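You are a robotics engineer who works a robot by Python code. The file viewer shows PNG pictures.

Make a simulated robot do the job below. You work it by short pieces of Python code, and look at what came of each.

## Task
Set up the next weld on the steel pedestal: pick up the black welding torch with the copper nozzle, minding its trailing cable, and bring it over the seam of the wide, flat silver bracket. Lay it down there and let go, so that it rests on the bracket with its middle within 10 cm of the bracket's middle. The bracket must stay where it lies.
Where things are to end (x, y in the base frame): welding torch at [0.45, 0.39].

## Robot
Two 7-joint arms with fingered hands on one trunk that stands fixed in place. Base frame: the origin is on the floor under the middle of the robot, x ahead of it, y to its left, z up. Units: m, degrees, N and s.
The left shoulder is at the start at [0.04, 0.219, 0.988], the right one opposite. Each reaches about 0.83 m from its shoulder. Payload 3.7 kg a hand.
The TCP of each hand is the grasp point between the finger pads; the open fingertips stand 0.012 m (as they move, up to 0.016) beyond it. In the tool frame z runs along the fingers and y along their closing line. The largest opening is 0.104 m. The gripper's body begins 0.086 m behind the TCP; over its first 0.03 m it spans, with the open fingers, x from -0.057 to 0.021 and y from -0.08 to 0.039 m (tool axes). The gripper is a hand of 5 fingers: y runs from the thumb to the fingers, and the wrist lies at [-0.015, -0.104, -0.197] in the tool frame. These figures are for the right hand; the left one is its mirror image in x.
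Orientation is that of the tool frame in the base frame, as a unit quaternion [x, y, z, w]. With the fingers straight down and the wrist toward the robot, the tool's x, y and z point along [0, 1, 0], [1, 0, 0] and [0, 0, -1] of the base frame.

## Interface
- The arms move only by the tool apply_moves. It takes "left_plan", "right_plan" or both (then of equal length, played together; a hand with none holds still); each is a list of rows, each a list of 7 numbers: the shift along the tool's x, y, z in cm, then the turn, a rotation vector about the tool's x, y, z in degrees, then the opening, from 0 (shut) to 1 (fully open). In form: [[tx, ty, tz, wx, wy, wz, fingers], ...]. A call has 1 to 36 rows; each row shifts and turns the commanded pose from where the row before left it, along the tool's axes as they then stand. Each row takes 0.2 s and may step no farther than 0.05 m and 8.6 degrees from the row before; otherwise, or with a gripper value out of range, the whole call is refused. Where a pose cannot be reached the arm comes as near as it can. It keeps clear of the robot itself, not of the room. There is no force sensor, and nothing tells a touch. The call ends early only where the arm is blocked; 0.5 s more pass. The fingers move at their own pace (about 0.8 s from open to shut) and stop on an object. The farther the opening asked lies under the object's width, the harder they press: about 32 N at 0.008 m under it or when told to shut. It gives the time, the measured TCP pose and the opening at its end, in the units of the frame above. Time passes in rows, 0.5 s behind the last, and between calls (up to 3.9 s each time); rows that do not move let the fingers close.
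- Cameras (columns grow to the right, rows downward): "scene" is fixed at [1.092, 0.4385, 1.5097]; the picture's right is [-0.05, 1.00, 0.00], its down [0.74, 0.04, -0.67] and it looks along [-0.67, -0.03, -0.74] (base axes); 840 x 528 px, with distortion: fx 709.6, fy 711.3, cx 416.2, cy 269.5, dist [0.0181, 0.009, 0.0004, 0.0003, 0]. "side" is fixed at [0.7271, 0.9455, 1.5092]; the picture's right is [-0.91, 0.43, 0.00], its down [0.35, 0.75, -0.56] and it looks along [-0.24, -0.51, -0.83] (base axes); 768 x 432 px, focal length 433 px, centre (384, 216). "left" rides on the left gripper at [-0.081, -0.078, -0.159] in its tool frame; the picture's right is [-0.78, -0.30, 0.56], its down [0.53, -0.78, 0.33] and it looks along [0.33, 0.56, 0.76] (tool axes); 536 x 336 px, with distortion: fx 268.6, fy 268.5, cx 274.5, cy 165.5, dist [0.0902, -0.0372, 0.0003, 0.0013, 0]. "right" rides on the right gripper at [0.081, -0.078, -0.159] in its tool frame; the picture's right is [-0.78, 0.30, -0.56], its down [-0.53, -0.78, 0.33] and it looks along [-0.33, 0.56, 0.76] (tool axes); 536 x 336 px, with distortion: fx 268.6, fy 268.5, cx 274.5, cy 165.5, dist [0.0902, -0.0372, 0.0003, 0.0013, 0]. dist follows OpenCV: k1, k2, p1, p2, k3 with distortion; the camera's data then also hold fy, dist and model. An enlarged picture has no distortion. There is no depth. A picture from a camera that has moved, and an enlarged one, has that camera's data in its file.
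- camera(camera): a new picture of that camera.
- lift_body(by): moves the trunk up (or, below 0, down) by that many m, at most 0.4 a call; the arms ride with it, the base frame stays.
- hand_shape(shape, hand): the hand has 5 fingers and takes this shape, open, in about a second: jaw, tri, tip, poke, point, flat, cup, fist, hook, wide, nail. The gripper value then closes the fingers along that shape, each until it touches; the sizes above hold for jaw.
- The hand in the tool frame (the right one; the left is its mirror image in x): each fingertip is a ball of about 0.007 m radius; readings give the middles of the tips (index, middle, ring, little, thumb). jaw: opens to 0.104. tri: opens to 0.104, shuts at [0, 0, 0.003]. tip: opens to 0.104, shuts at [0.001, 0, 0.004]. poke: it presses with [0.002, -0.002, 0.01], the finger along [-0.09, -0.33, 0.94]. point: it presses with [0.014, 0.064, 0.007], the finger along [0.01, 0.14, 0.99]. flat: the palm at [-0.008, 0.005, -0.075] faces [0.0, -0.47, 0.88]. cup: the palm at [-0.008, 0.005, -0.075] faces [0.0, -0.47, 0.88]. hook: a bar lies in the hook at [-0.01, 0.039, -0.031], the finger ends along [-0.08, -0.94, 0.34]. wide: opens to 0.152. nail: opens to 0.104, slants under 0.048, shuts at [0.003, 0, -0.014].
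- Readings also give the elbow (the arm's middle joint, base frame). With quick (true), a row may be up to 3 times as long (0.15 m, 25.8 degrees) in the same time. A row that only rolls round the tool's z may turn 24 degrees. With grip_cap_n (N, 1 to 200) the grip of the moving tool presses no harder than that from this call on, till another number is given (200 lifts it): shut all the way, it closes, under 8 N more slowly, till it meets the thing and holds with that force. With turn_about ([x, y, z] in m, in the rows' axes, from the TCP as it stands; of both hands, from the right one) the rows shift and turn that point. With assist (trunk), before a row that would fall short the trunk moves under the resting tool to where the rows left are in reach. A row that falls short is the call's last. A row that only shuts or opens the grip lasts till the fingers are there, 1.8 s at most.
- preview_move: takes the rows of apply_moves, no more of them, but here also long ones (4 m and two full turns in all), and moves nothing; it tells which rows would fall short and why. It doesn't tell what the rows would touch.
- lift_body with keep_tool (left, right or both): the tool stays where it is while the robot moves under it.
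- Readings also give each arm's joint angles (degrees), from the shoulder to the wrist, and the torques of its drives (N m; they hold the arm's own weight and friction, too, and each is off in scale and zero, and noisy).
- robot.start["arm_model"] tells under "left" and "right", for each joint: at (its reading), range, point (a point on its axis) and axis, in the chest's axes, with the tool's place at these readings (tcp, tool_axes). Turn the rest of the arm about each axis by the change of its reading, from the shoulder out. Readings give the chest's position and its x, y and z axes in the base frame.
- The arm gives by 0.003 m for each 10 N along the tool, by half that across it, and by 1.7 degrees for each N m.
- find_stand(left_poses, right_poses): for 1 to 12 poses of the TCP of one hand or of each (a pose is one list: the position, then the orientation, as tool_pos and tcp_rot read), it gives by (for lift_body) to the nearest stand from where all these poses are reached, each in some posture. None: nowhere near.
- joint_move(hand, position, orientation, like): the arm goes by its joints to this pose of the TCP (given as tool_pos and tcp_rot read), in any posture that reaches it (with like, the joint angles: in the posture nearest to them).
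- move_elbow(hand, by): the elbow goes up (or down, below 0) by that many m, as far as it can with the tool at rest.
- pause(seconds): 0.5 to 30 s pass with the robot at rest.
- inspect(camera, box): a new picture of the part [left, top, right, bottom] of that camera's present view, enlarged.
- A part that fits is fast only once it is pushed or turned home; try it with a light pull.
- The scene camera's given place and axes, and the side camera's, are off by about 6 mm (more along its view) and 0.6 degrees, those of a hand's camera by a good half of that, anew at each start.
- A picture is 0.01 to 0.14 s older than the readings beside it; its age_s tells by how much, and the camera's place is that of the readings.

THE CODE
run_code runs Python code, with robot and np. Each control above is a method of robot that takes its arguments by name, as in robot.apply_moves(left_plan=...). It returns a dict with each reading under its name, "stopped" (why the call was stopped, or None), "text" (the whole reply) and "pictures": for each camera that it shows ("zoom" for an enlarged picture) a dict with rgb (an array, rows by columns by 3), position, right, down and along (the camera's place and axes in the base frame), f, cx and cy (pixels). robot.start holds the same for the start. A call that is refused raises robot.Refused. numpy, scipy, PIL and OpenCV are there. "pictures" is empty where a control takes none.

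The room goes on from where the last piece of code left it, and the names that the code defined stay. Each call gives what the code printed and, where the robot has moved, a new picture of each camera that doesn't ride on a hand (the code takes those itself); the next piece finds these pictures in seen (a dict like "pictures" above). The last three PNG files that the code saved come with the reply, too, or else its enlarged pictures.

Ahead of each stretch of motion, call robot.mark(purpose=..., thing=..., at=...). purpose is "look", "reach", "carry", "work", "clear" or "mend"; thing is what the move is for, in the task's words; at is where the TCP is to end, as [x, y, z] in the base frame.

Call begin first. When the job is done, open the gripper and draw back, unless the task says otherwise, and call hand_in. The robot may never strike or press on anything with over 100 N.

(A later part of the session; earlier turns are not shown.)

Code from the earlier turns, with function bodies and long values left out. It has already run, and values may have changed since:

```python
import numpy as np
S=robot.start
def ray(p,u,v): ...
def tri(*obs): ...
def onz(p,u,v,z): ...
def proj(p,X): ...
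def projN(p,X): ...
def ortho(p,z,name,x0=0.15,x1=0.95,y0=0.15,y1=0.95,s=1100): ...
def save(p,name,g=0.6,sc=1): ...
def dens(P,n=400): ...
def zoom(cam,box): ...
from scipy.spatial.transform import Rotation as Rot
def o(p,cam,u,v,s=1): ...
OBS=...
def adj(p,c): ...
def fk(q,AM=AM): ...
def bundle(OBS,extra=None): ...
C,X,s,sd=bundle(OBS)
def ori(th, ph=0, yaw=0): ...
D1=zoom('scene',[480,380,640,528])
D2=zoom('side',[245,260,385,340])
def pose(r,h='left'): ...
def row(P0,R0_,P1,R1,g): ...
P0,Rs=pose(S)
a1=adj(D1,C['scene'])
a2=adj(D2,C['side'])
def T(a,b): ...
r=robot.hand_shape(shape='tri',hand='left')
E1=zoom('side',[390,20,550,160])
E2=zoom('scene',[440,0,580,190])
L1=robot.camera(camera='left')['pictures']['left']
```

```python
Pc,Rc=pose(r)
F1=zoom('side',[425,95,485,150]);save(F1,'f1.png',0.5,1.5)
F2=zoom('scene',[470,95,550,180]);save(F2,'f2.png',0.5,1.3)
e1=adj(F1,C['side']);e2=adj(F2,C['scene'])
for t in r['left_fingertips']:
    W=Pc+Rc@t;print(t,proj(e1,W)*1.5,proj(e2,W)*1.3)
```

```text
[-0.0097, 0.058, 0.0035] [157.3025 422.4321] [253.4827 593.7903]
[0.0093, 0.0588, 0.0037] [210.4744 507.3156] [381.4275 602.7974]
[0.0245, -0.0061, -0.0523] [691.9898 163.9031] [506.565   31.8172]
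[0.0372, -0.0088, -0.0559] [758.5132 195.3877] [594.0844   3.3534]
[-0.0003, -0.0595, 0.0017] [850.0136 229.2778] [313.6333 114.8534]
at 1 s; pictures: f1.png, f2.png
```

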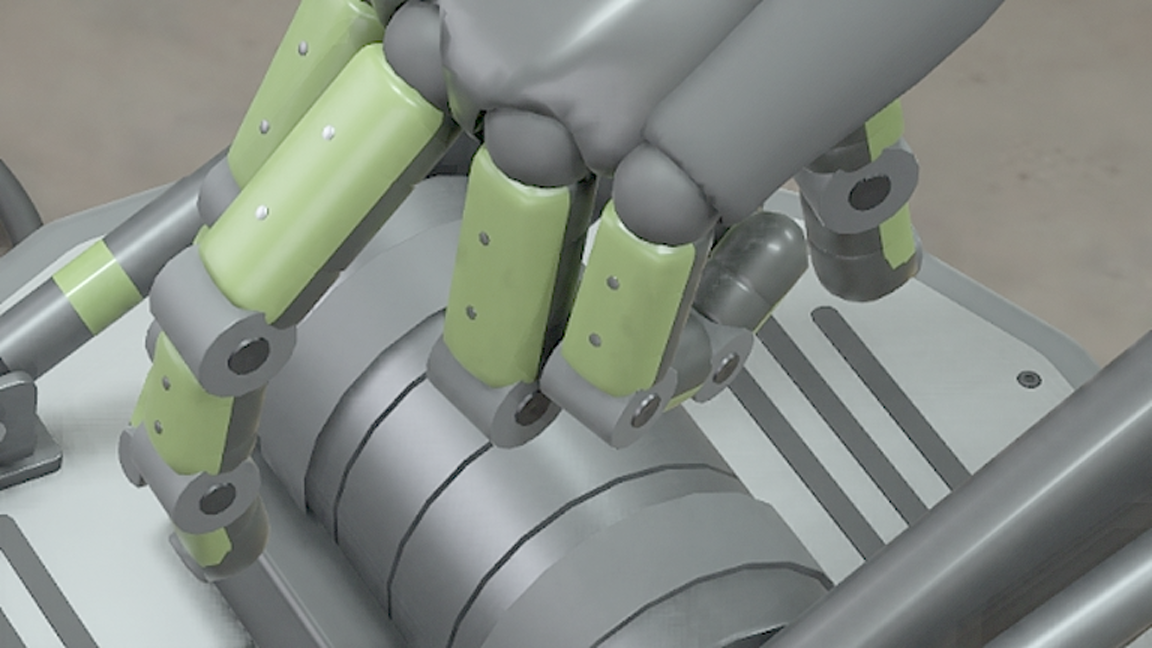

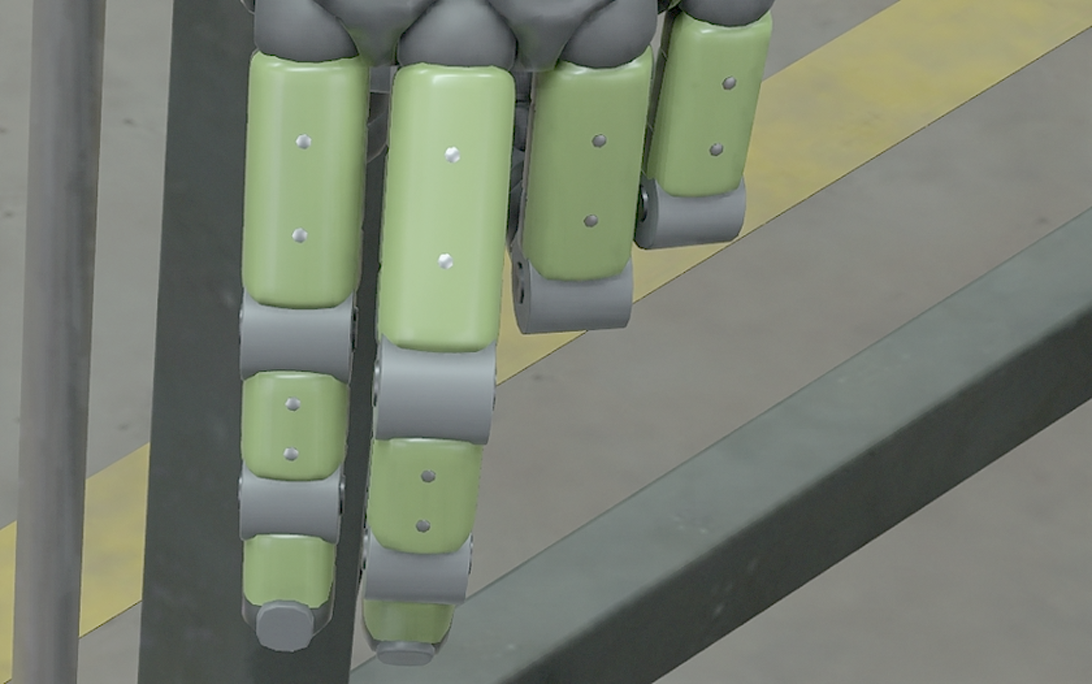

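```python
FT=[Pc+Rc@np.array(t) for t in r['left_fingertips']]
KN=[('side',F1,770/1.5,248/1.5,FT[3]),('side',F1,860/1.5,258/1.5,FT[4]),('side',F1,225/1.5,540/1.5,FT[1]),
    ('scene',F2,287/1.3,607/1.3,FT[0]),('scene',F2,406/1.3,622/1.3,FT[1])]
riv={'m1':((328,132),(452,155)),'m2':((262,213),(445,261)),'m3':((166,383),(428,477)),'m4':((157,427),(422,526)),
'r1':((484,238),(599,141)),'r2':((471,312),(590,221)),'l1':((612,282),(729,83)),'l2':((595,340),(716,150)),'i1':((303,48),(303,142)),'i2':((264,127),(300,236))}
for k in ('m1','m4','l2'):
    a,b=riv[k];OBS[k]=[o(F1,'side',*a,1.5),o(F2,'scene',*b,1.3)]
def extra(C,X):
    q=[]
    for c,p,u,v,W in KN: q+=list((proj(adj(p,C[c]),W)-[u,v])/(0.0025*p['f']))
    return q
C,X,s,sd=bundle(OBS,extra)
print(s.cost,np.abs(s.fun).max());print(C)
for n in ('hole1','cornerA','cornerD','cornerB','g3','g4','screw1','screw2','tip'): print(n,X[n],sd[n])
e1=adj(F1,C['side']);e2=adj(F2,C['scene'])
for k,(a,b) in riv.items():
    W,e=tri((e1,a[0]/1.5,a[1]/1.5),(e2,b[0]/1.3,b[1]/1.3));print(k,Rc.T@(W-Pc),e)
def onx(p,u,v,x):
    o_,d=ray(p,u,v);o_=Rc.T@(o_-Pc);d=Rc.T@d;return o_+d*(x-o_[0])/d[0]
for k,a,b in [('ringPIP',(531,408),(634,290)),('littlePIP',(645,410),(745,208)),('midPIP',(249,355),(497,398)),('midDIP',(217,498),(472,562))]:
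    W,e=tri((e1,a[0]/1.5,a[1]/1.5),(e2,b[0]/1.3,b[1]/1.3));print(k,Rc.T@(W-Pc),e)
for x in (0.044,0.046,0.048): print('little DIP',onx(e1,724/1.5,368/1.5,x))
```

```text
12.413961291354592 1.7950329460856227
{'scene': array([-0.0072, -0.0007,  0.004 , -0.0035, -0.0068, -0.0014]), 'side': array([ 0.0003, -0.0016, -0.0011, -0.0013, -0.0018, -0.0062]), 'left': array([ 0.    , -0.0023, -0.0043,  0.0008, -0.0005,  0.0005])}
hole1 [0.5503 0.3893 0.687 ] [0.0016 0.0015 0.0025]
cornerA [0.2036 0.5532 0.6836] [0.0023 0.0015 0.0027]
cornerD [0.5514 0.2021 0.684 ] [0.0017 0.0022 0.0026]
cornerB [0.5131 0.8594 0.6832] [0.0019 0.0024 0.0027]
g3 [0.5189 0.3005 0.8705] [0.0014 0.0016 0.0017]
g4 [0.4719 0.2543 0.8702] [0.0014 0.0018 0.0019]
screw1 [0.6233 0.5752 0.7181] [0.0018 0.0014 0.0025]
screw2 [0.7607 0.5746 0.7171] [0.0023 0.0015 0.0025]
tip [0.4295 0.6632 0.7044] [0.0017 0.0015 0.0027]
m1 [ 0.0099  0.0492 -0.0731] [0.0, 0.0]
m2 [ 0.0097  0.0583 -0.0616] [0.0, 0.0]
m3 [ 0.0093  0.071  -0.0335] [0.0001, 0.0001]
m4 [ 0.0091  0.0717 -0.025 ] [0.0, 0.0]
r1 [ 0.0315  0.0357 -0.0665] [0.0001, 0.0001]
r2 [ 0.0316  0.0359 -0.0528] [0.0001, 0.0001]
l1 [ 0.0499  0.0267 -0.0707] [0.0, 0.0]
l2 [ 0.0493  0.0272 -0.0595] [0.0001, 0.0001]
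i1 [-0.0107  0.0417 -0.069 ] [0.0001, 0.0001]
i2 [-0.0103  0.0469 -0.0567] [0.0001, 0.0001]
ringPIP [ 0.0395  0.0288 -0.0369] [0.0012, 0.0012]
littlePIP [ 0.0548  0.0209 -0.0467] [0.0016, 0.0016]
midPIP [ 0.0182  0.0634 -0.0429] [0.0008, 0.0008]
midDIP [ 0.0171  0.0653 -0.0142] [0.0007, 0.0007]
little DIP [ 0.044  -0.0006 -0.0384]
little DIP [ 0.046   0.001  -0.0409]
little DIP [ 0.048   0.0027 -0.0433]
at 1 s; pictures: none, as the robot has not moved
```

```python
robot.mark(purpose='reach',thing='welding torch',at=[0.70,0.575,0.708])
r=robot.lift_body(by=-0.11,keep_tool='right')
print(r['text'])
```

```text
time_s: 3.2
left_tool_pos: [0.3736, 0.4733, 0.8432]
left_tcp_rot: [0.708, 0.707, 0.0, 0.002]
left_grip_width: 0.1021
left_shape: tri
left_fingertips: [[-0.0097, 0.058, 0.0035], [0.0093, 0.0588, 0.0037], [0.0244, -0.007, -0.0551], [0.0371, -0.0081, -0.0612], [-0.0002, -0.0603, 0.0023]]
left_joint angles: [47.6, 106.0, -25.5, 108.9, 100.8, -71.6, 12.1]
left_joint torques: [4.51, 8.07, 5.19, -2.18, -0.21, 0.97, 0.15]
left_elbow: [-0.0051, 0.5258, 0.946]
right_tool_pos: [0.4809, 0.025, 0.8942]
right_tcp_rot: [0.707, 0.707, -0.001, 0.0]
right_grip_width: 0.1037
right_shape: jaw
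right_fingertips: [[0.0062, 0.0586, 0.0035], [-0.0106, 0.0592, 0.0045], [-0.0277, 0.0592, 0.0008], [-0.0431, 0.0573, -0.0191], [-0.0003, -0.0596, 0.0021]]
right_joint angles: [112.3, 12.2, -76.9, 90.2, -104.5, 99.7, -104.8]
right_joint torques: [13.75, 1.56, 6.28, -0.87, -0.7, -0.28, 0.13]
right_elbow: [0.3271, -0.2678, 1.002]
trunk travel left (down, up): [-0.115, 0.356]
chest position: [0.0, 0.0016, 0.8787]
chest axes: [[1.0, 0.0, -0.0002], [0.0, 1.0, -0.0021], [0.0002, 0.0021, 1.0]]
at 3 s; pictures: scene, side
```

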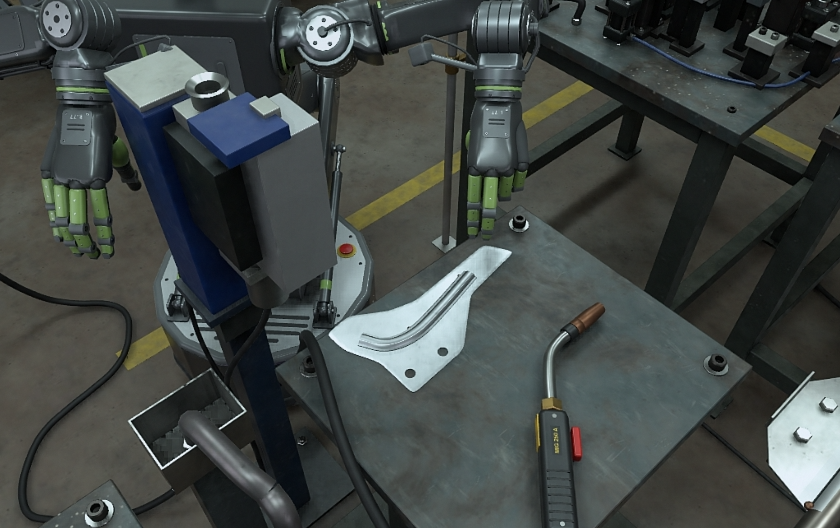

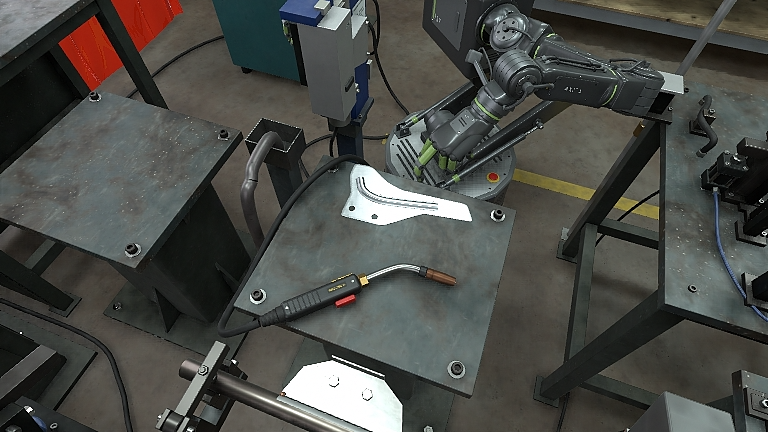

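```python
from scipy.spatial.transform import Slerp
from scipy.interpolate import CubicSpline, PchipInterpolator
L2=robot.camera(camera='left')['pictures']['left']
L2z=zoom('left',[200,0,536,336]);save(L2z,'l2.png',0.8,2)
def path(keys,n,ease=True):
    # keys: list of (P,R,g); returns n poses along a smooth curve
    P=np.array([k[0] for k in keys]);Rr=Rot.from_matrix([k[1] for k in keys]);G=[k[2] for k in keys]
    d=[max(np.linalg.norm(P[i+1]-P[i]),0.3*(Rr[i].inv()*Rr[i+1]).magnitude(),1e-4) for i in range(len(P)-1)]
    s=np.r_[0,np.cumsum(d)];s/=s[-1]
    t=np.arange(1,n+1)/n
    if ease: t=0.35*t+0.65*(0.5-0.5*np.cos(np.pi*t))
    t=np.clip(t,0,1)
    return list(zip(PchipInterpolator(s,P)(t),Slerp(s,Rr)(t).as_matrix(),np.interp(t,s,G)))
def rows(P,R,poses):
    out=[]
    for p,q,g in poses:
        out.append([float(v) for v in row(P,R,p,q,g)]);P,R=p,q
    a=np.array(out);print('n',len(out),'max step cm',np.linalg.norm(a[:,:3],axis=1).max().round(2),'deg',np.linalg.norm(a[:,3:6],axis=1).max().round(2))
    return out
u1=np.array([1,1,0])/2**.5;u2=np.array([1,-1,0])/2**.5
def boxd(W):
    # column incl. grey box: corner g3, extends along -u1 and +u2
    q=W-np.array([0.519,0.302,0]);a=q@u1;b=q@u2
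    d=np.array([max(a,-0.25-a,0),max(-b-0.008,b-0.13,0),max(0.868-W[2],W[2]-1.1,0)]);return np.linalg.norm(d)
SPH={'cam':([-0.081,-0.078,-0.159],0.025),'wrist':([0.015,-0.104,-0.197],0.055),'cuff':([0.015,-0.06,-0.14],0.045),'thumb':([-0.01,-0.06,-0.08],0.025)}
def clear(poses):
    return {k:round(min(boxd(p+q@np.array(c))-rad for p,q,g in poses),3) for k,(c,rad) in SPH.items()}
Pc,Rc=pose(r)
Rg=ori(30,-5);Pg=np.array([0.699,0.575,0.709]);Ppre=Pg+[-0.022,0,0.052]
ap=path([(Pc,Rc,0.98),(np.array([0.56,0.55,0.815]),Slerp([0,1],Rot.from_matrix([Rc,Rg]))(0.66).as_matrix(),0.82),(Ppre,Rg,0.74)],17)
rw=rows(Pc,Rc,ap);print(clear(ap))
for yaw,Pp in ((0,[0.52,0.43,0.72]),(-15,[0.525,0.415,0.72]),(-25,[0.52,0.40,0.72]),(-35,[0.52,0.39,0.72])):
    Pp=np.array(Pp);Rp=ori(30,-5,yaw)
    rest=[(Pg,Rg,0.74),(Pg+[-0.02,-0.01,0.06],Rg,0),(Pp+[0,0,0.04],Rp,0),(Pp,Rp,0)]
    print(yaw,clear(rest[2:3]),clear(rest[3:]),robot.preview_move(left_plan=rows(Pc,Rc,ap+rest))['text'])
```

```text
n 17 max step cm 2.62 deg 7.47
{'cam': np.float64(0.109), 'wrist': np.float64(0.1), 'cuff': np.float64(0.158), 'thumb': np.float64(0.164)}
n 21 max step cm 20.88 deg 7.47
0 {'cam': np.float64(0.004), 'wrist': np.float64(0.022), 'cuff': np.float64(0.046), 'thumb': np.float64(0.048)} {'cam': np.float64(0.004), 'wrist': np.float64(0.022), 'cuff': np.float64(0.055), 'thumb': np.float64(0.075)} every row is in reach
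left fingertips at the last pose, as now bent (base frame): [[0.528, 0.488, 0.727], [0.513, 0.49, 0.717], [0.47, 0.42, 0.754], [0.457, 0.419, 0.753], [0.52, 0.371, 0.713]]
n 21 max step cm 21.52 deg 15.0
-15 {'cam': np.float64(0.004), 'wrist': np.float64(0.05), 'cuff': np.float64(0.06), 'thumb': np.float64(0.049)} {'cam': np.float64(0.004), 'wrist': np.float64(0.05), 'cuff': np.float64(0.067), 'thumb': np.float64(0.076)} every row is in reach
left fingertips at the last pose, as now bent (base frame): [[0.548, 0.469, 0.727], [0.534, 0.474, 0.717], [0.474, 0.418, 0.754], [0.461, 0.421, 0.753], [0.51, 0.357, 0.713]]
n 21 max step cm 22.93 deg 25.0
-25 {'cam': np.float64(0.012), 'wrist': np.float64(0.07), 'cuff': np.float64(0.07), 'thumb': np.float64(0.053)} {'cam': np.float64(0.012), 'wrist': np.float64(0.07), 'cuff': np.float64(0.076), 'thumb': np.float64(0.079)} every row is in reach
left fingertips at the last pose, as now bent (base frame): [[0.552, 0.449, 0.727], [0.539, 0.457, 0.717], [0.47, 0.412, 0.754], [0.458, 0.416, 0.753], [0.495, 0.346, 0.713]]
n 21 max step cm 23.66 deg 35.0
-35 {'cam': np.float64(0.022), 'wrist': np.float64(0.088), 'cuff': np.float64(0.078), 'thumb': np.float64(0.058)} {'cam': np.float64(0.022), 'wrist': np.float64(0.088), 'cuff': np.float64(0.084), 'thumb': np.float64(0.083)} every row is in reach
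left fingertips at the last pose, as now bent (base frame): [[0.56, 0.432, 0.726], [0.549, 0.442, 0.717], [0.473, 0.41, 0.754], [0.462, 0.417, 0.753], [0.486, 0.341, 0.712]]
at 3 s; pictures: scene, side, l2.png
```

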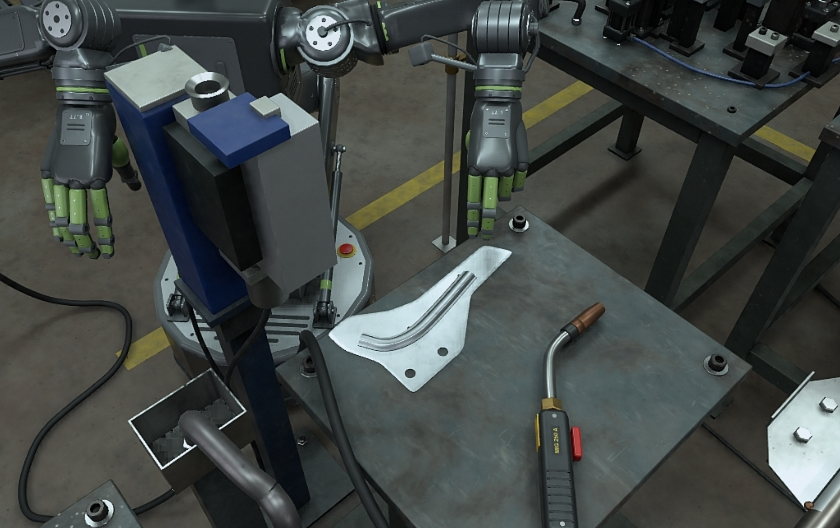

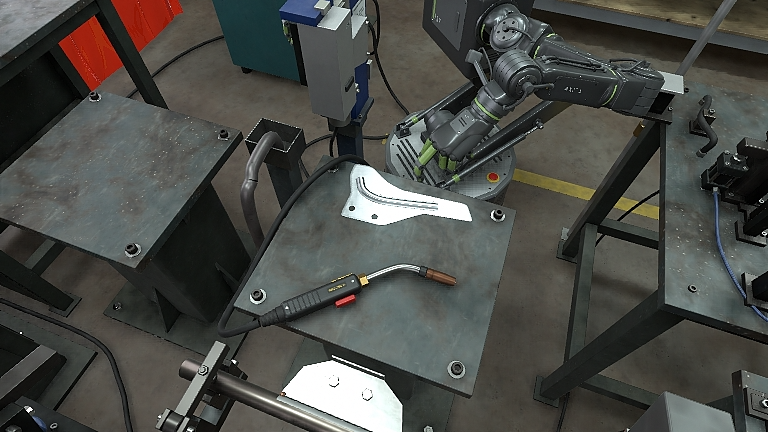

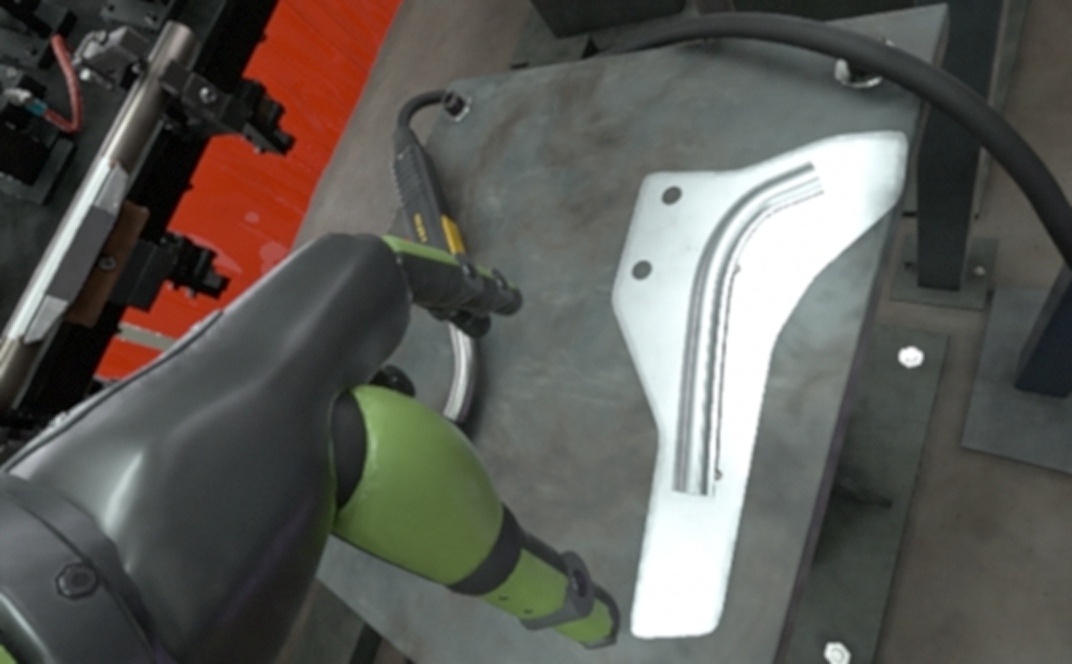

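```python
robot.mark(purpose='reach',thing='welding torch',at=[float(v) for v in Pg])
r=robot.apply_moves(left_plan=rw);print(r['text'])
cmdP,cmdR=ap[-1][0],ap[-1][1]
Pc,Rc=pose(r);print(Pc-cmdP,Rot.from_matrix(Rc@cmdR.T).as_rotvec(degrees=True))
L3=robot.camera(camera='left')['pictures']['left'];save(L3,'l3.png',0.7,2)
G1=zoom('side',[250,200,440,350]);save(G1,'g1.png',0.7,1.5)
G2=zoom('scene',[450,330,680,528]);save(G2,'g2.png',0.7,1.3)
```

```text
time_s: 7.8
left_tool_pos: [0.6759, 0.5755, 0.7597]
left_tcp_rot: [0.011, 0.965, 0.043, 0.258]
left_grip_width: 0.0772
left_shape: tri
left_fingertips: [[-0.0079, 0.0451, 0.004], [0.0093, 0.0461, 0.0043], [0.0244, -0.007, -0.0551], [0.0371, -0.0081, -0.0612], [0.0004, -0.0473, 0.0029]]
left_joint angles: [72.5, 37.4, -29.5, 47.3, 4.8, -78.1, 87.5]
left_joint torques: [16.25, 1.98, 1.69, 3.75, -0.7, 0.71, 0.15]
left_elbow: [0.2867, 0.4037, 0.8206]
right_tool_pos: [0.4814, 0.0252, 0.8946]
right_tcp_rot: [0.707, 0.707, -0.001, 0.0]
right_grip_width: 0.1037
right_shape: jaw
right_fingertips: [[0.0062, 0.0586, 0.0035], [-0.0106, 0.0592, 0.0045], [-0.0277, 0.0592, 0.0008], [-0.0431, 0.0573, -0.0191], [-0.0003, -0.0596, 0.0021]]
right_joint angles: [112.3, 12.1, -76.9, 90.4, -104.5, 99.8, -104.6]
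right_joint torques: [14.25, 1.63, 6.45, -1.55, -0.68, -0.21, 0.07]
right_elbow: [0.3271, -0.2678, 1.002]
left joints allow a turn about the tool's z of: [110.0, -20.0]
trunk travel left (down, up): [-0.115, 0.356]
chest position: [0.0013, 0.0012, 0.8786]
chest axes: [[1.0, 0.0, -0.0019], [0.0, 1.0, -0.0018], [0.0019, 0.0018, 1.0]]
[-0.0011  0.0005 -0.0013] [0.0881 0.0606 0.0605]
at 8 s; pictures: scene, side, l3.png, g1.png, g2.png
```

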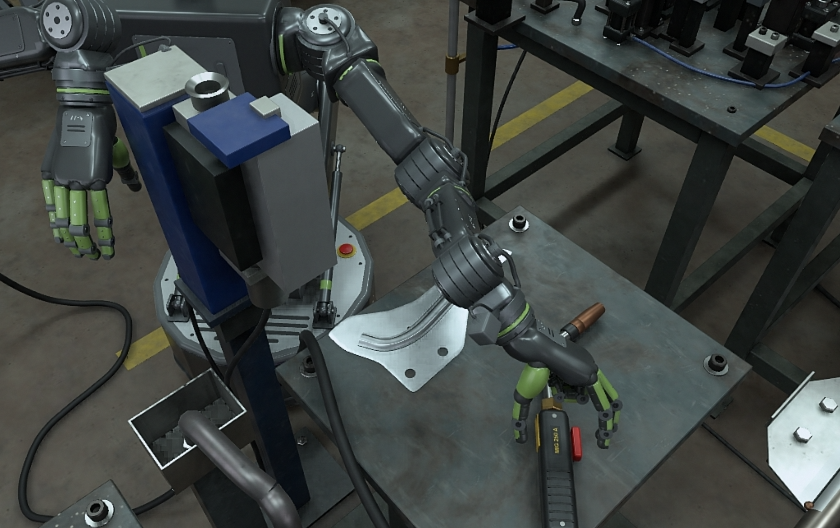

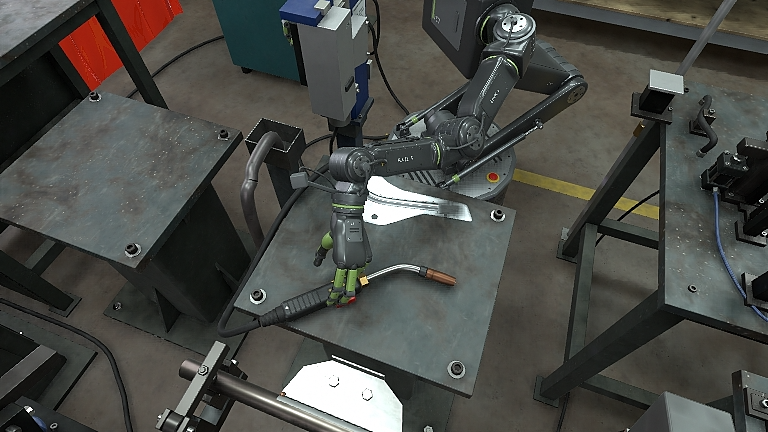

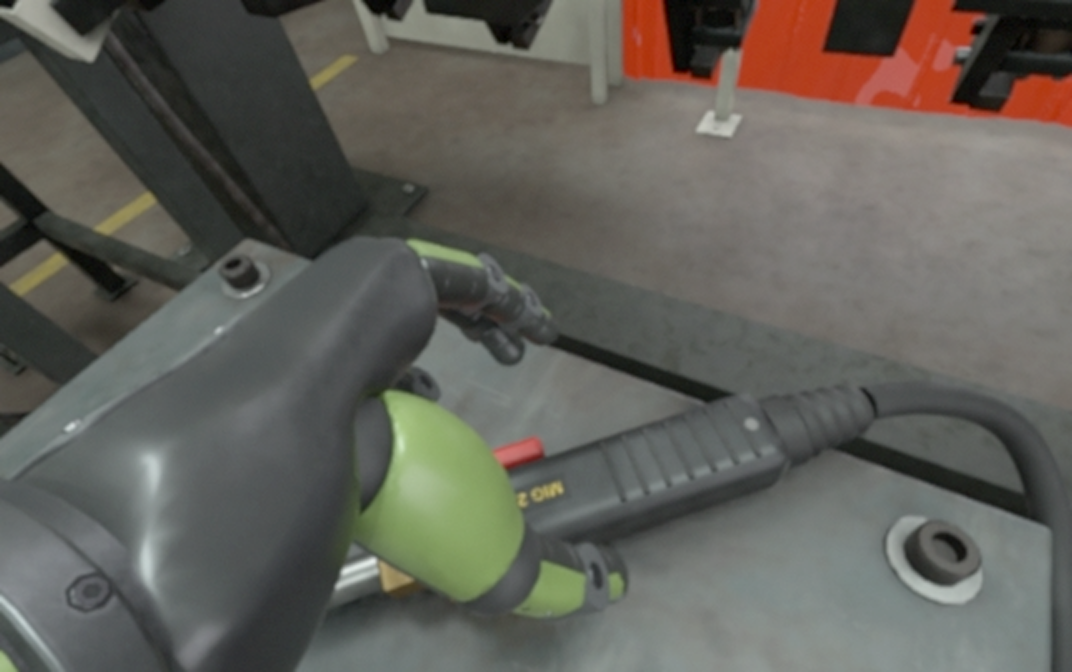

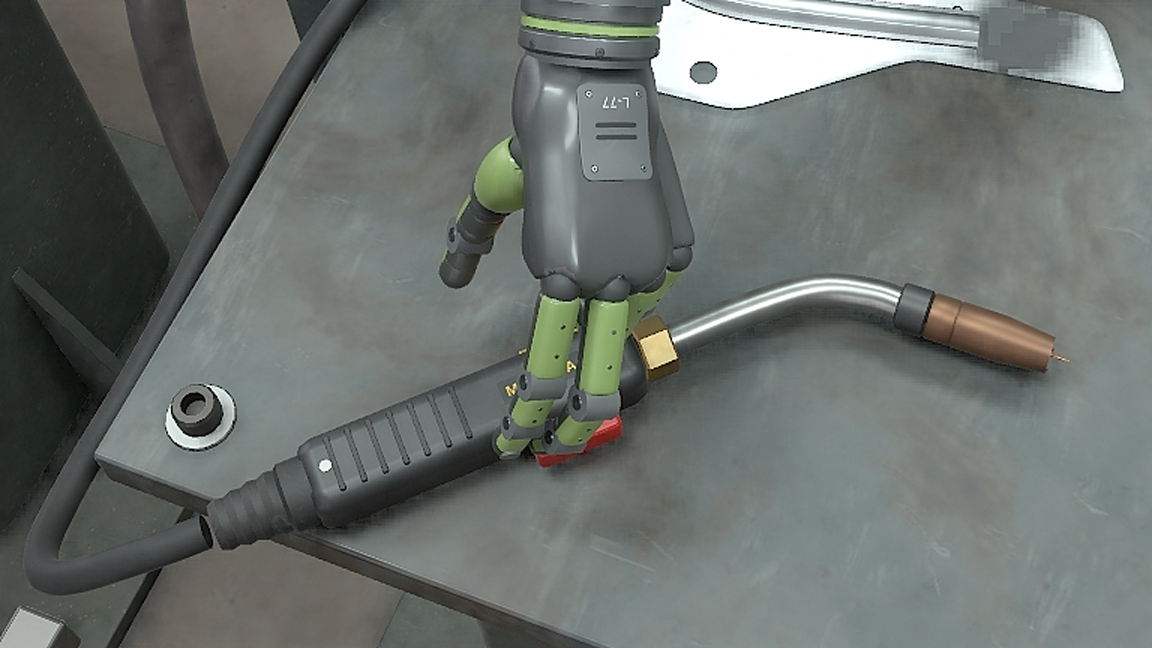

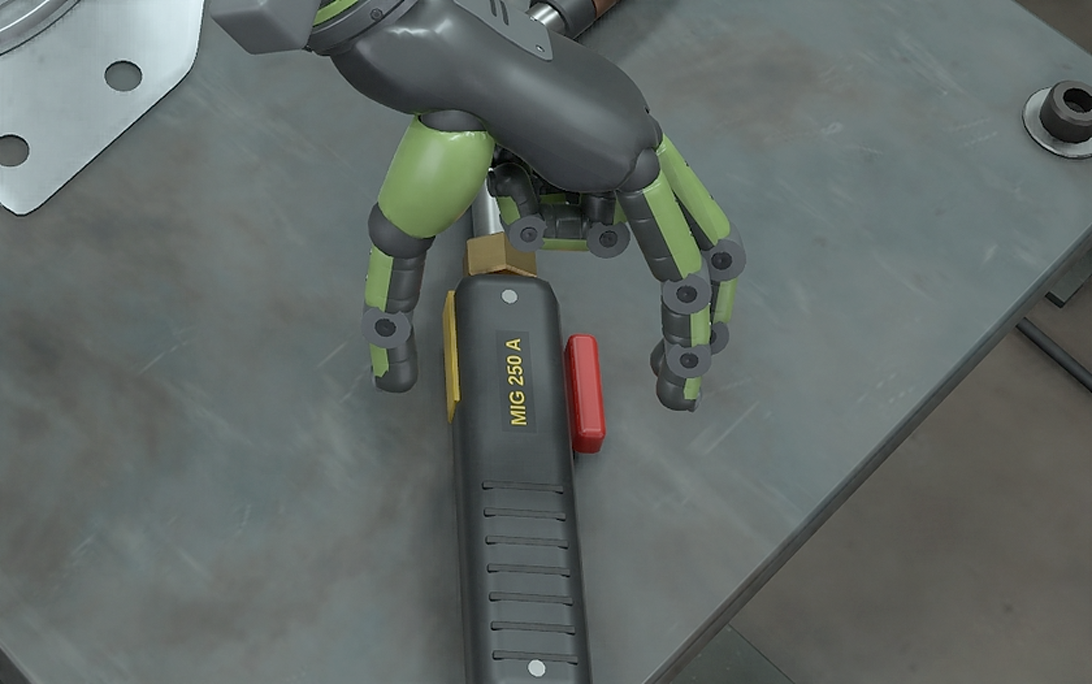

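```python
FT=[Pc+Rc@np.array(t) for t in r['left_fingertips']]
KN+=[('side',G1,457/1.5,271/1.5,FT[4]),('scene',G2,395/1.3,372/1.3,FT[4]),('scene',G2,677/1.3,392/1.3,FT[0]),('left',L3,508/2,350/2,FT[1]),('left',L3,541/2,330/2,FT[0])]
OBS['screw2']=[o(D1,'scene',642,764,1.5),o(D2,'side',348,387,1.5),o(L3,'left',751,424,2)]
OBS['boltC']+=[o(L3,'left',950,546,2),o(L2z,'left',452,100,2)]
OBS['boltB']+=[o(L3,'left',238,266,2)]
OBS['hole1']+=[o(L2z,'left',672,195,2)];OBS['hole2']+=[o(L2z,'left',641,270,2)]
C,X,s,sd=bundle(OBS,extra)
print(s.cost,np.abs(s.fun).max());print(C)
for n in ('hole1','cornerA','cornerD','cornerB','g3','g4','screw1','screw2','tip','boltC'): print(n,X[n],sd[n])
for c,p,u,v,W in KN: print(c,(proj(adj(p,C[c]),W)-[u,v])/p['f']*np.linalg.norm(W-p['position'])*1000)
print('thumb tri',tri((adj(G1,C['side']),457/1.5,271/1.5),(adj(G2,C['scene']),395/1.3,372/1.3)),FT[4])
a1=adj(D1,C['scene']);a2=adj(D2,C['side'])
print('trig rear top',T((724,402),(750,352)))
g2=adj(G2,C['scene'])
print('ring DIP',onx(g2,527/1.3,235/1.3,0.020),'PIP',onx(g2,608/1.3,240/1.3,0.023))
```

```text
15.921188439933184 1.7693088837126922
{'scene': array([-0.0071,  0.0001,  0.0005, -0.0035, -0.0077, -0.0014]), 'side': array([ 0.0003, -0.0006, -0.0037, -0.0009, -0.0021, -0.0066]), 'left': array([ 0.0003, -0.0026, -0.0054,  0.0005, -0.0001,  0.0011])}
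hole1 [0.5506 0.3885 0.6851] [0.0007 0.0007 0.0011]
cornerA [0.2023 0.553  0.6817] [0.0014 0.001  0.0014]
cornerD [0.5519 0.2004 0.6822] [0.001  0.0012 0.0013]
cornerB [0.5132 0.8608 0.6813] [0.0009 0.0011 0.0015]
g3 [0.5194 0.2994 0.8698] [0.0008 0.0008 0.0009]
g4 [0.4721 0.2529 0.8695] [0.0009 0.001  0.0012]
screw1 [0.624  0.5753 0.7163] [0.0008 0.0007 0.0015]
screw2 [0.7615 0.5746 0.7147] [0.0007 0.0007 0.0012]
tip [0.4293 0.6637 0.7025] [0.001  0.0008 0.0017]
boltC [0.8088 0.511  0.6989] [0.001  0.0007 0.0013]
side [-0.4185 -2.7815]
side [-0.3338  0.4706]
side [-0.7918 -0.3109]
scene [-0.9415  0.3549]
scene [ 0.3235 -0.5529]
side [0.1044 1.3323]
scene [ 0.4735 -0.2395]
scene [ 0.3633 -1.1372]
left [0.3011 0.0468]
left [-0.3759  0.008 ]
thumb tri (array([0.6771, 0.5278, 0.7533]), [0.0005, 0.0005]) [0.677  0.5286 0.7528]
trig rear top (array([0.6705, 0.602 , 0.704 ]), [0.0005, 0.0005])
ring DIP [ 0.02   -0.0021 -0.0382] PIP [ 0.023   0.0253 -0.0347]
at 8 s; pictures: none, as the robot has not moved
```

```python
Rg=ori(29,-3.5);Pg=np.array([0.699,0.5748,0.706])
dn=path([(cmdP,cmdR,0.74),(Pg+[-0.004,0,0.025],Rg,0.72),(Pg,Rg,0.66)],6)
rw=rows(cmdP,cmdR,dn)+[[0,0,0,0,0,0,0.55],[0,0,0,0,0,0,0]]
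pv=robot.preview_move(left_plan=rw);print(pv['text'])
if 'every row is in reach' in pv['text']:
    robot.mark(purpose='reach',thing='welding torch',at=[float(v) for v in Pg])
    r=robot.apply_moves(left_plan=rw);print(r['text'])
    cmdP,cmdR=Pg,Rg
    Pc,Rc=pose(r);print(Pc-cmdP,Rot.from_matrix(Rc@cmdR.T).as_rotvec(degrees=True))
    print([Pc+Rc@np.array(t) for t in r['left_fingertips']])
    L4=robot.camera(camera='left')['pictures']['left'];save(L4,'l4.png',0.7,2)
    H1=zoom('side',[260,240,400,345]);save(H1,'g1.png',0.6,1.5)
    H2=zoom('scene',[480,380,660,528]);save(H2,'g2.png',0.6,1.3)
```

```text
n 6 max step cm 1.31 deg 0.69
every row is in reach
left fingertips at the last pose, as now bent (base frame): [[0.707, 0.62, 0.709], [0.692, 0.622, 0.701], [0.649, 0.566, 0.741], [0.636, 0.565, 0.741], [0.699, 0.529, 0.7]]
time_s: 12.2
left_tool_pos: [0.698, 0.5754, 0.705]
left_tcp_rot: [0.008, 0.968, 0.029, 0.249]
left_grip_width: 0.031
left_shape: tri
left_fingertips: [[-0.0076, 0.023, 0.0035], [0.0092, 0.0228, 0.0021], [0.0249, -0.0071, -0.064], [0.0371, -0.0074, -0.069], [-0.0001, -0.0256, 0.003]]
left_joint angles: [74.4, 32.1, -30.1, 31.7, 2.9, -67.6, 89.1]
left_joint torques: [18.67, 2.52, 0.8, 4.82, -1.17, 0.88, 0.23]
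left_elbow: [0.3081, 0.3778, 0.8191]
right_tool_pos: [0.4817, 0.0254, 0.8945]
right_tcp_rot: [0.707, 0.707, -0.001, 0.0]
right_grip_width: 0.1037
right_shape: jaw
right_fingertips: [[0.0062, 0.0586, 0.0035], [-0.0106, 0.0592, 0.0045], [-0.0277, 0.0592, 0.0008], [-0.0431, 0.0573, -0.0191], [-0.0003, -0.0596, 0.0021]]
right_joint angles: [112.4, 12.1, -76.9, 90.4, -104.5, 99.8, -104.5]
right_joint torques: [14.61, 1.11, 6.48, -1.33, -0.66, -0.14, 0.1]
right_elbow: [0.3302, -0.2679, 1.0041]
left joints allow a turn about the tool's z of: [70.0, 0.0]
trunk travel left (down, up): [-0.115, 0.356]
chest position: [0.0018, 0.0013, 0.8786]
chest axes: [[1.0, 0.0, -0.0025], [0.0, 1.0, -0.002], [0.0025, 0.002, 1.0]]
[-0.001   0.0006 -0.001 ] [-0.0525  0.1505 -0.0509]
[array([0.7064, 0.5983, 0.707 ]), array([0.691 , 0.5985, 0.7001]), array([0.6453, 0.5657, 0.7485]), array([0.6322, 0.5655, 0.747 ]), array([0.6995, 0.55  , 0.7009])]
at 12 s; pictures: scene, side, l4.png, g1.png, g2.png
```

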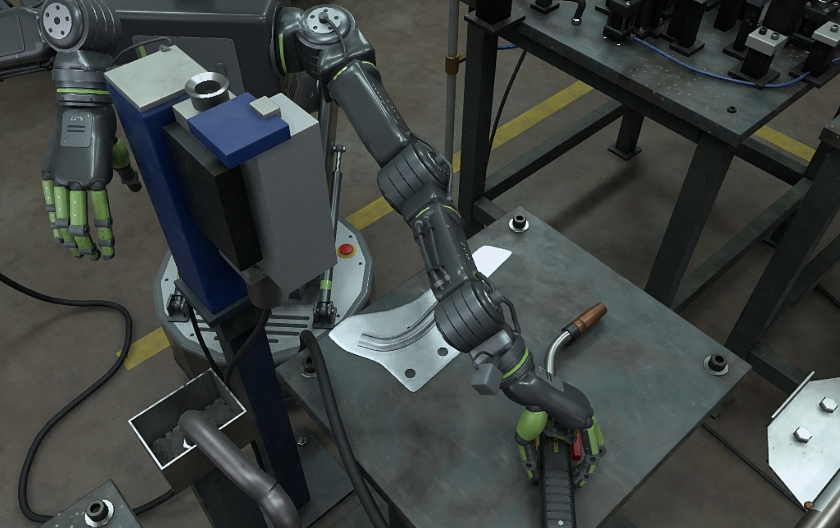

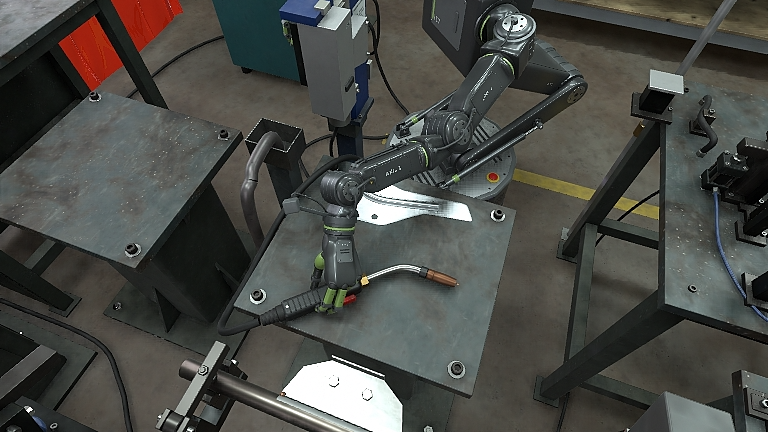

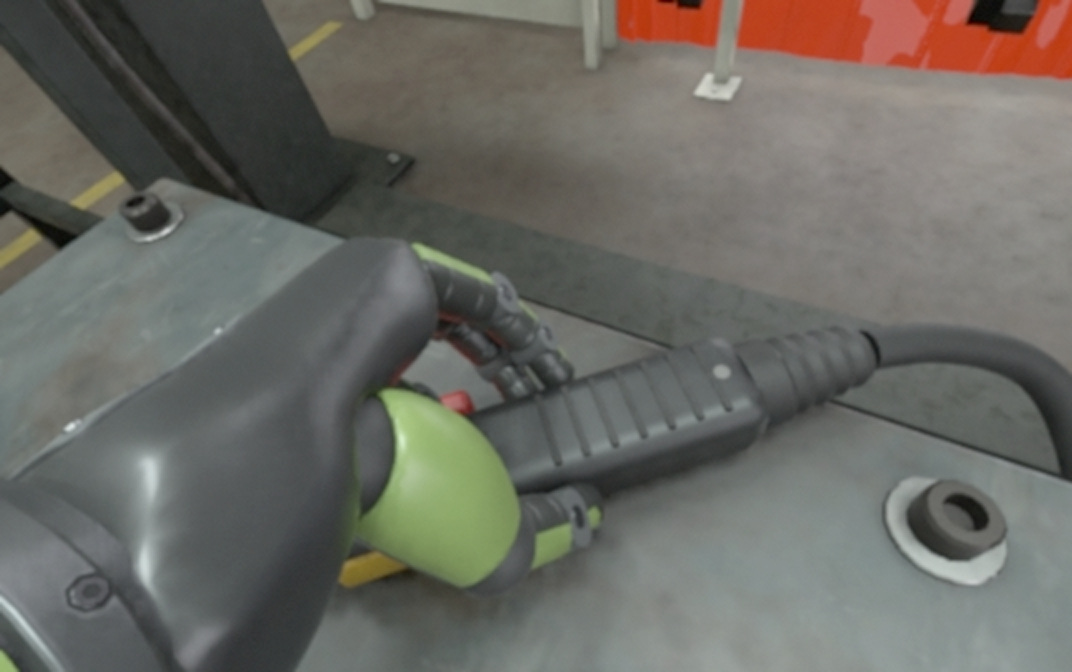

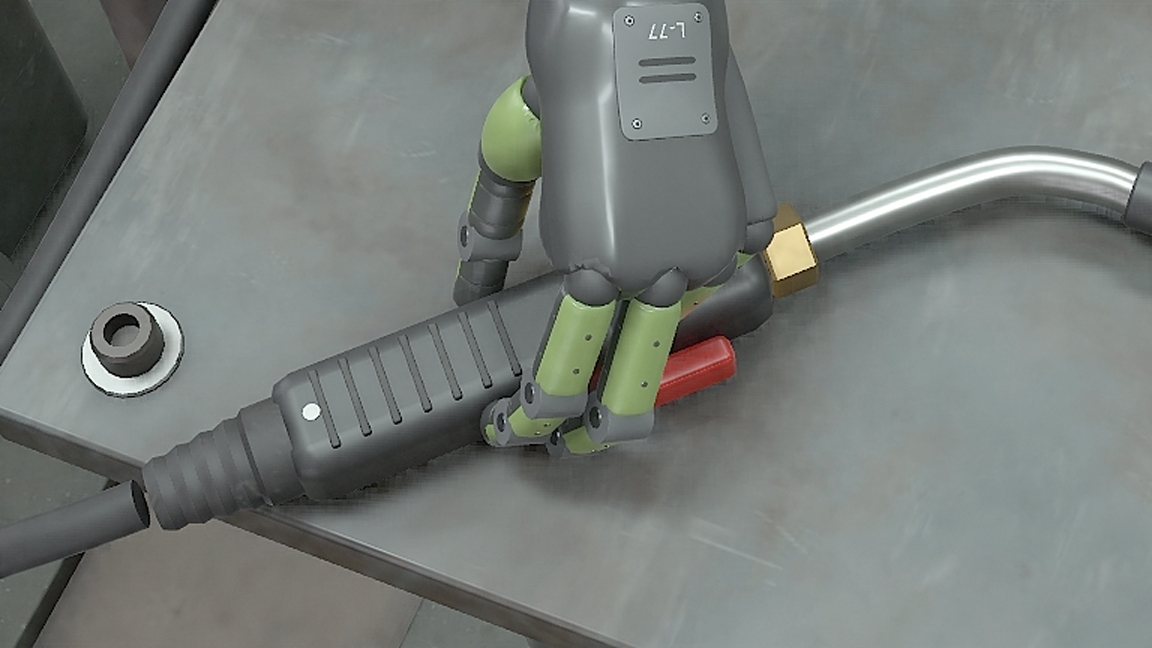

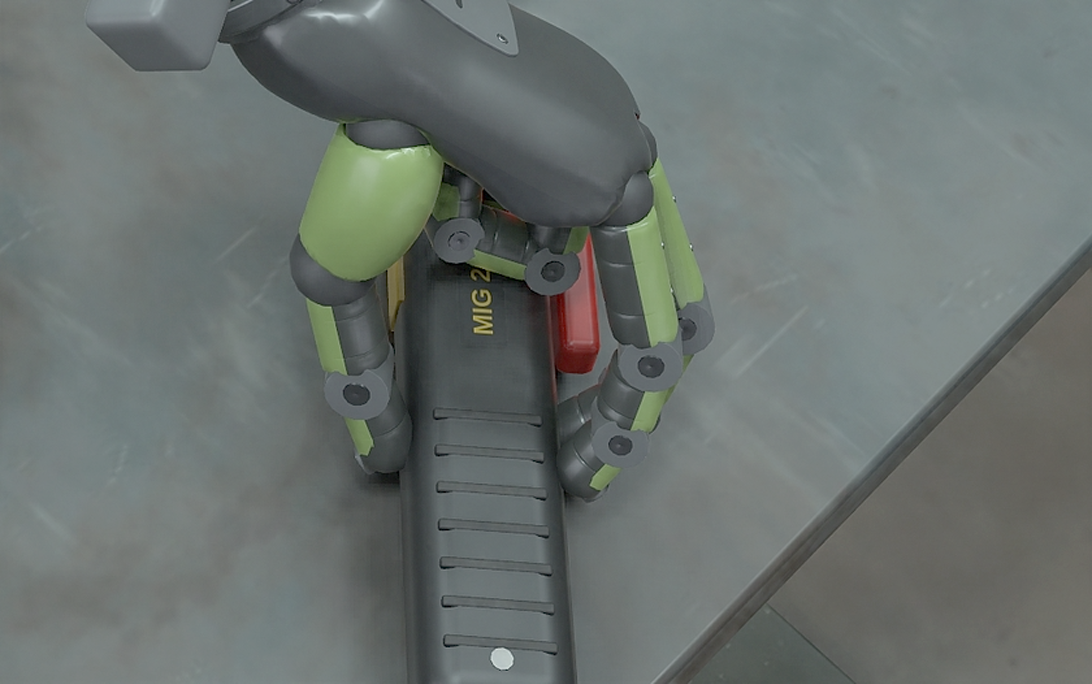

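```python
PgA,RgA=Pc.copy(),Rc.copy()
keys=[(cmdP,cmdR,0),(Pg+[-0.002,-0.003,0.045],ori(29,-3.5,-1),0),(np.array([0.685,0.545,0.79]),ori(29,-3.5,-7),0),(np.array([0.668,0.51,0.80]),ori(29,-3.5,-13),0)]
lf=path(keys,11);rw=rows(cmdP,cmdR,lf);print(clear(lf))
pv=robot.preview_move(left_plan=rw);print(pv['text'])
if 'every row is in reach' in pv['text']:
    robot.mark(purpose='carry',thing='welding torch',at=[0.505,0.43,0.715])
    r=robot.apply_moves(left_plan=rw);print(r['text'])
    cmdP,cmdR=lf[-1][:2]
    Pc,Rc=pose(r);print(Pc-cmdP,Rot.from_matrix(Rc@cmdR.T).as_rotvec(degrees=True))
    L5=robot.camera(camera='left')['pictures']['left'];save(L5,'l5.png',0.7,2)
    H1=zoom('side',[170,120,530,380]);save(H1,'g1.png',0.6,1.5)
    H2=zoom('scene',[280,200,760,528]);save(H2,'g2.png',0.6,1.3)
```

```text
n 11 max step cm 1.84 deg 2.13
{'cam': np.float64(0.149), 'wrist': np.float64(0.063), 'cuff': np.float64(0.122), 'thumb': np.float64(0.159)}
every row is in reach
left fingertips at the last pose, as now bent (base frame): [[0.681, 0.531, 0.801], [0.666, 0.535, 0.794], [0.613, 0.513, 0.843], [0.602, 0.515, 0.842], [0.663, 0.486, 0.795]]
time_s: 15.2
left_tool_pos: [0.6676, 0.5109, 0.7994]
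left_tcp_rot: [0.115, 0.961, 0.002, 0.252]
left_grip_width: 0.0299
left_shape: tri
left_fingertips: [[-0.0081, 0.0228, 0.0031], [0.0083, 0.0228, 0.0039], [0.0255, -0.0043, -0.0672], [0.0374, -0.0053, -0.0711], [-0.0001, -0.0256, 0.003]]
left_joint angles: [71.0, 40.8, -29.6, 63.7, 15.5, -86.4, 80.1]
left_joint torques: [20.03, 1.9, 3.71, 4.34, -1.22, 1.59, 0.21]
left_elbow: [0.2789, 0.419, 0.8138]
right_tool_pos: [0.4817, 0.0254, 0.8944]
right_tcp_rot: [0.707, 0.707, -0.001, 0.0]
right_grip_width: 0.1037
right_shape: jaw
right_fingertips: [[0.0062, 0.0586, 0.0035], [-0.0106, 0.0592, 0.0045], [-0.0277, 0.0592, 0.0008], [-0.0431, 0.0573, -0.0191], [-0.0003, -0.0596, 0.0021]]
right_joint angles: [112.2, 12.1, -76.7, 90.6, -104.6, 100.0, -104.5]
right_joint torques: [14.01, 0.94, 6.55, -1.12, -0.68, -0.2, 0.07]
right_elbow: [0.3285, -0.2691, 1.0011]
left joints allow a turn about the tool's z of: [110.0, -40.0]
trunk travel left (down, up): [-0.115, 0.356]
chest position: [0.0021, 0.0028, 0.8778]
chest axes: [[1.0, 0.0, -0.0026], [0.0, 1.0, -0.0024], [0.0026, 0.0024, 1.0]]
[-0.0004  0.0009 -0.0006] [ 0.0432 -0.0017  0.2687]
at 15 s; pictures: scene, side, l5.png, g1.png, g2.png
```

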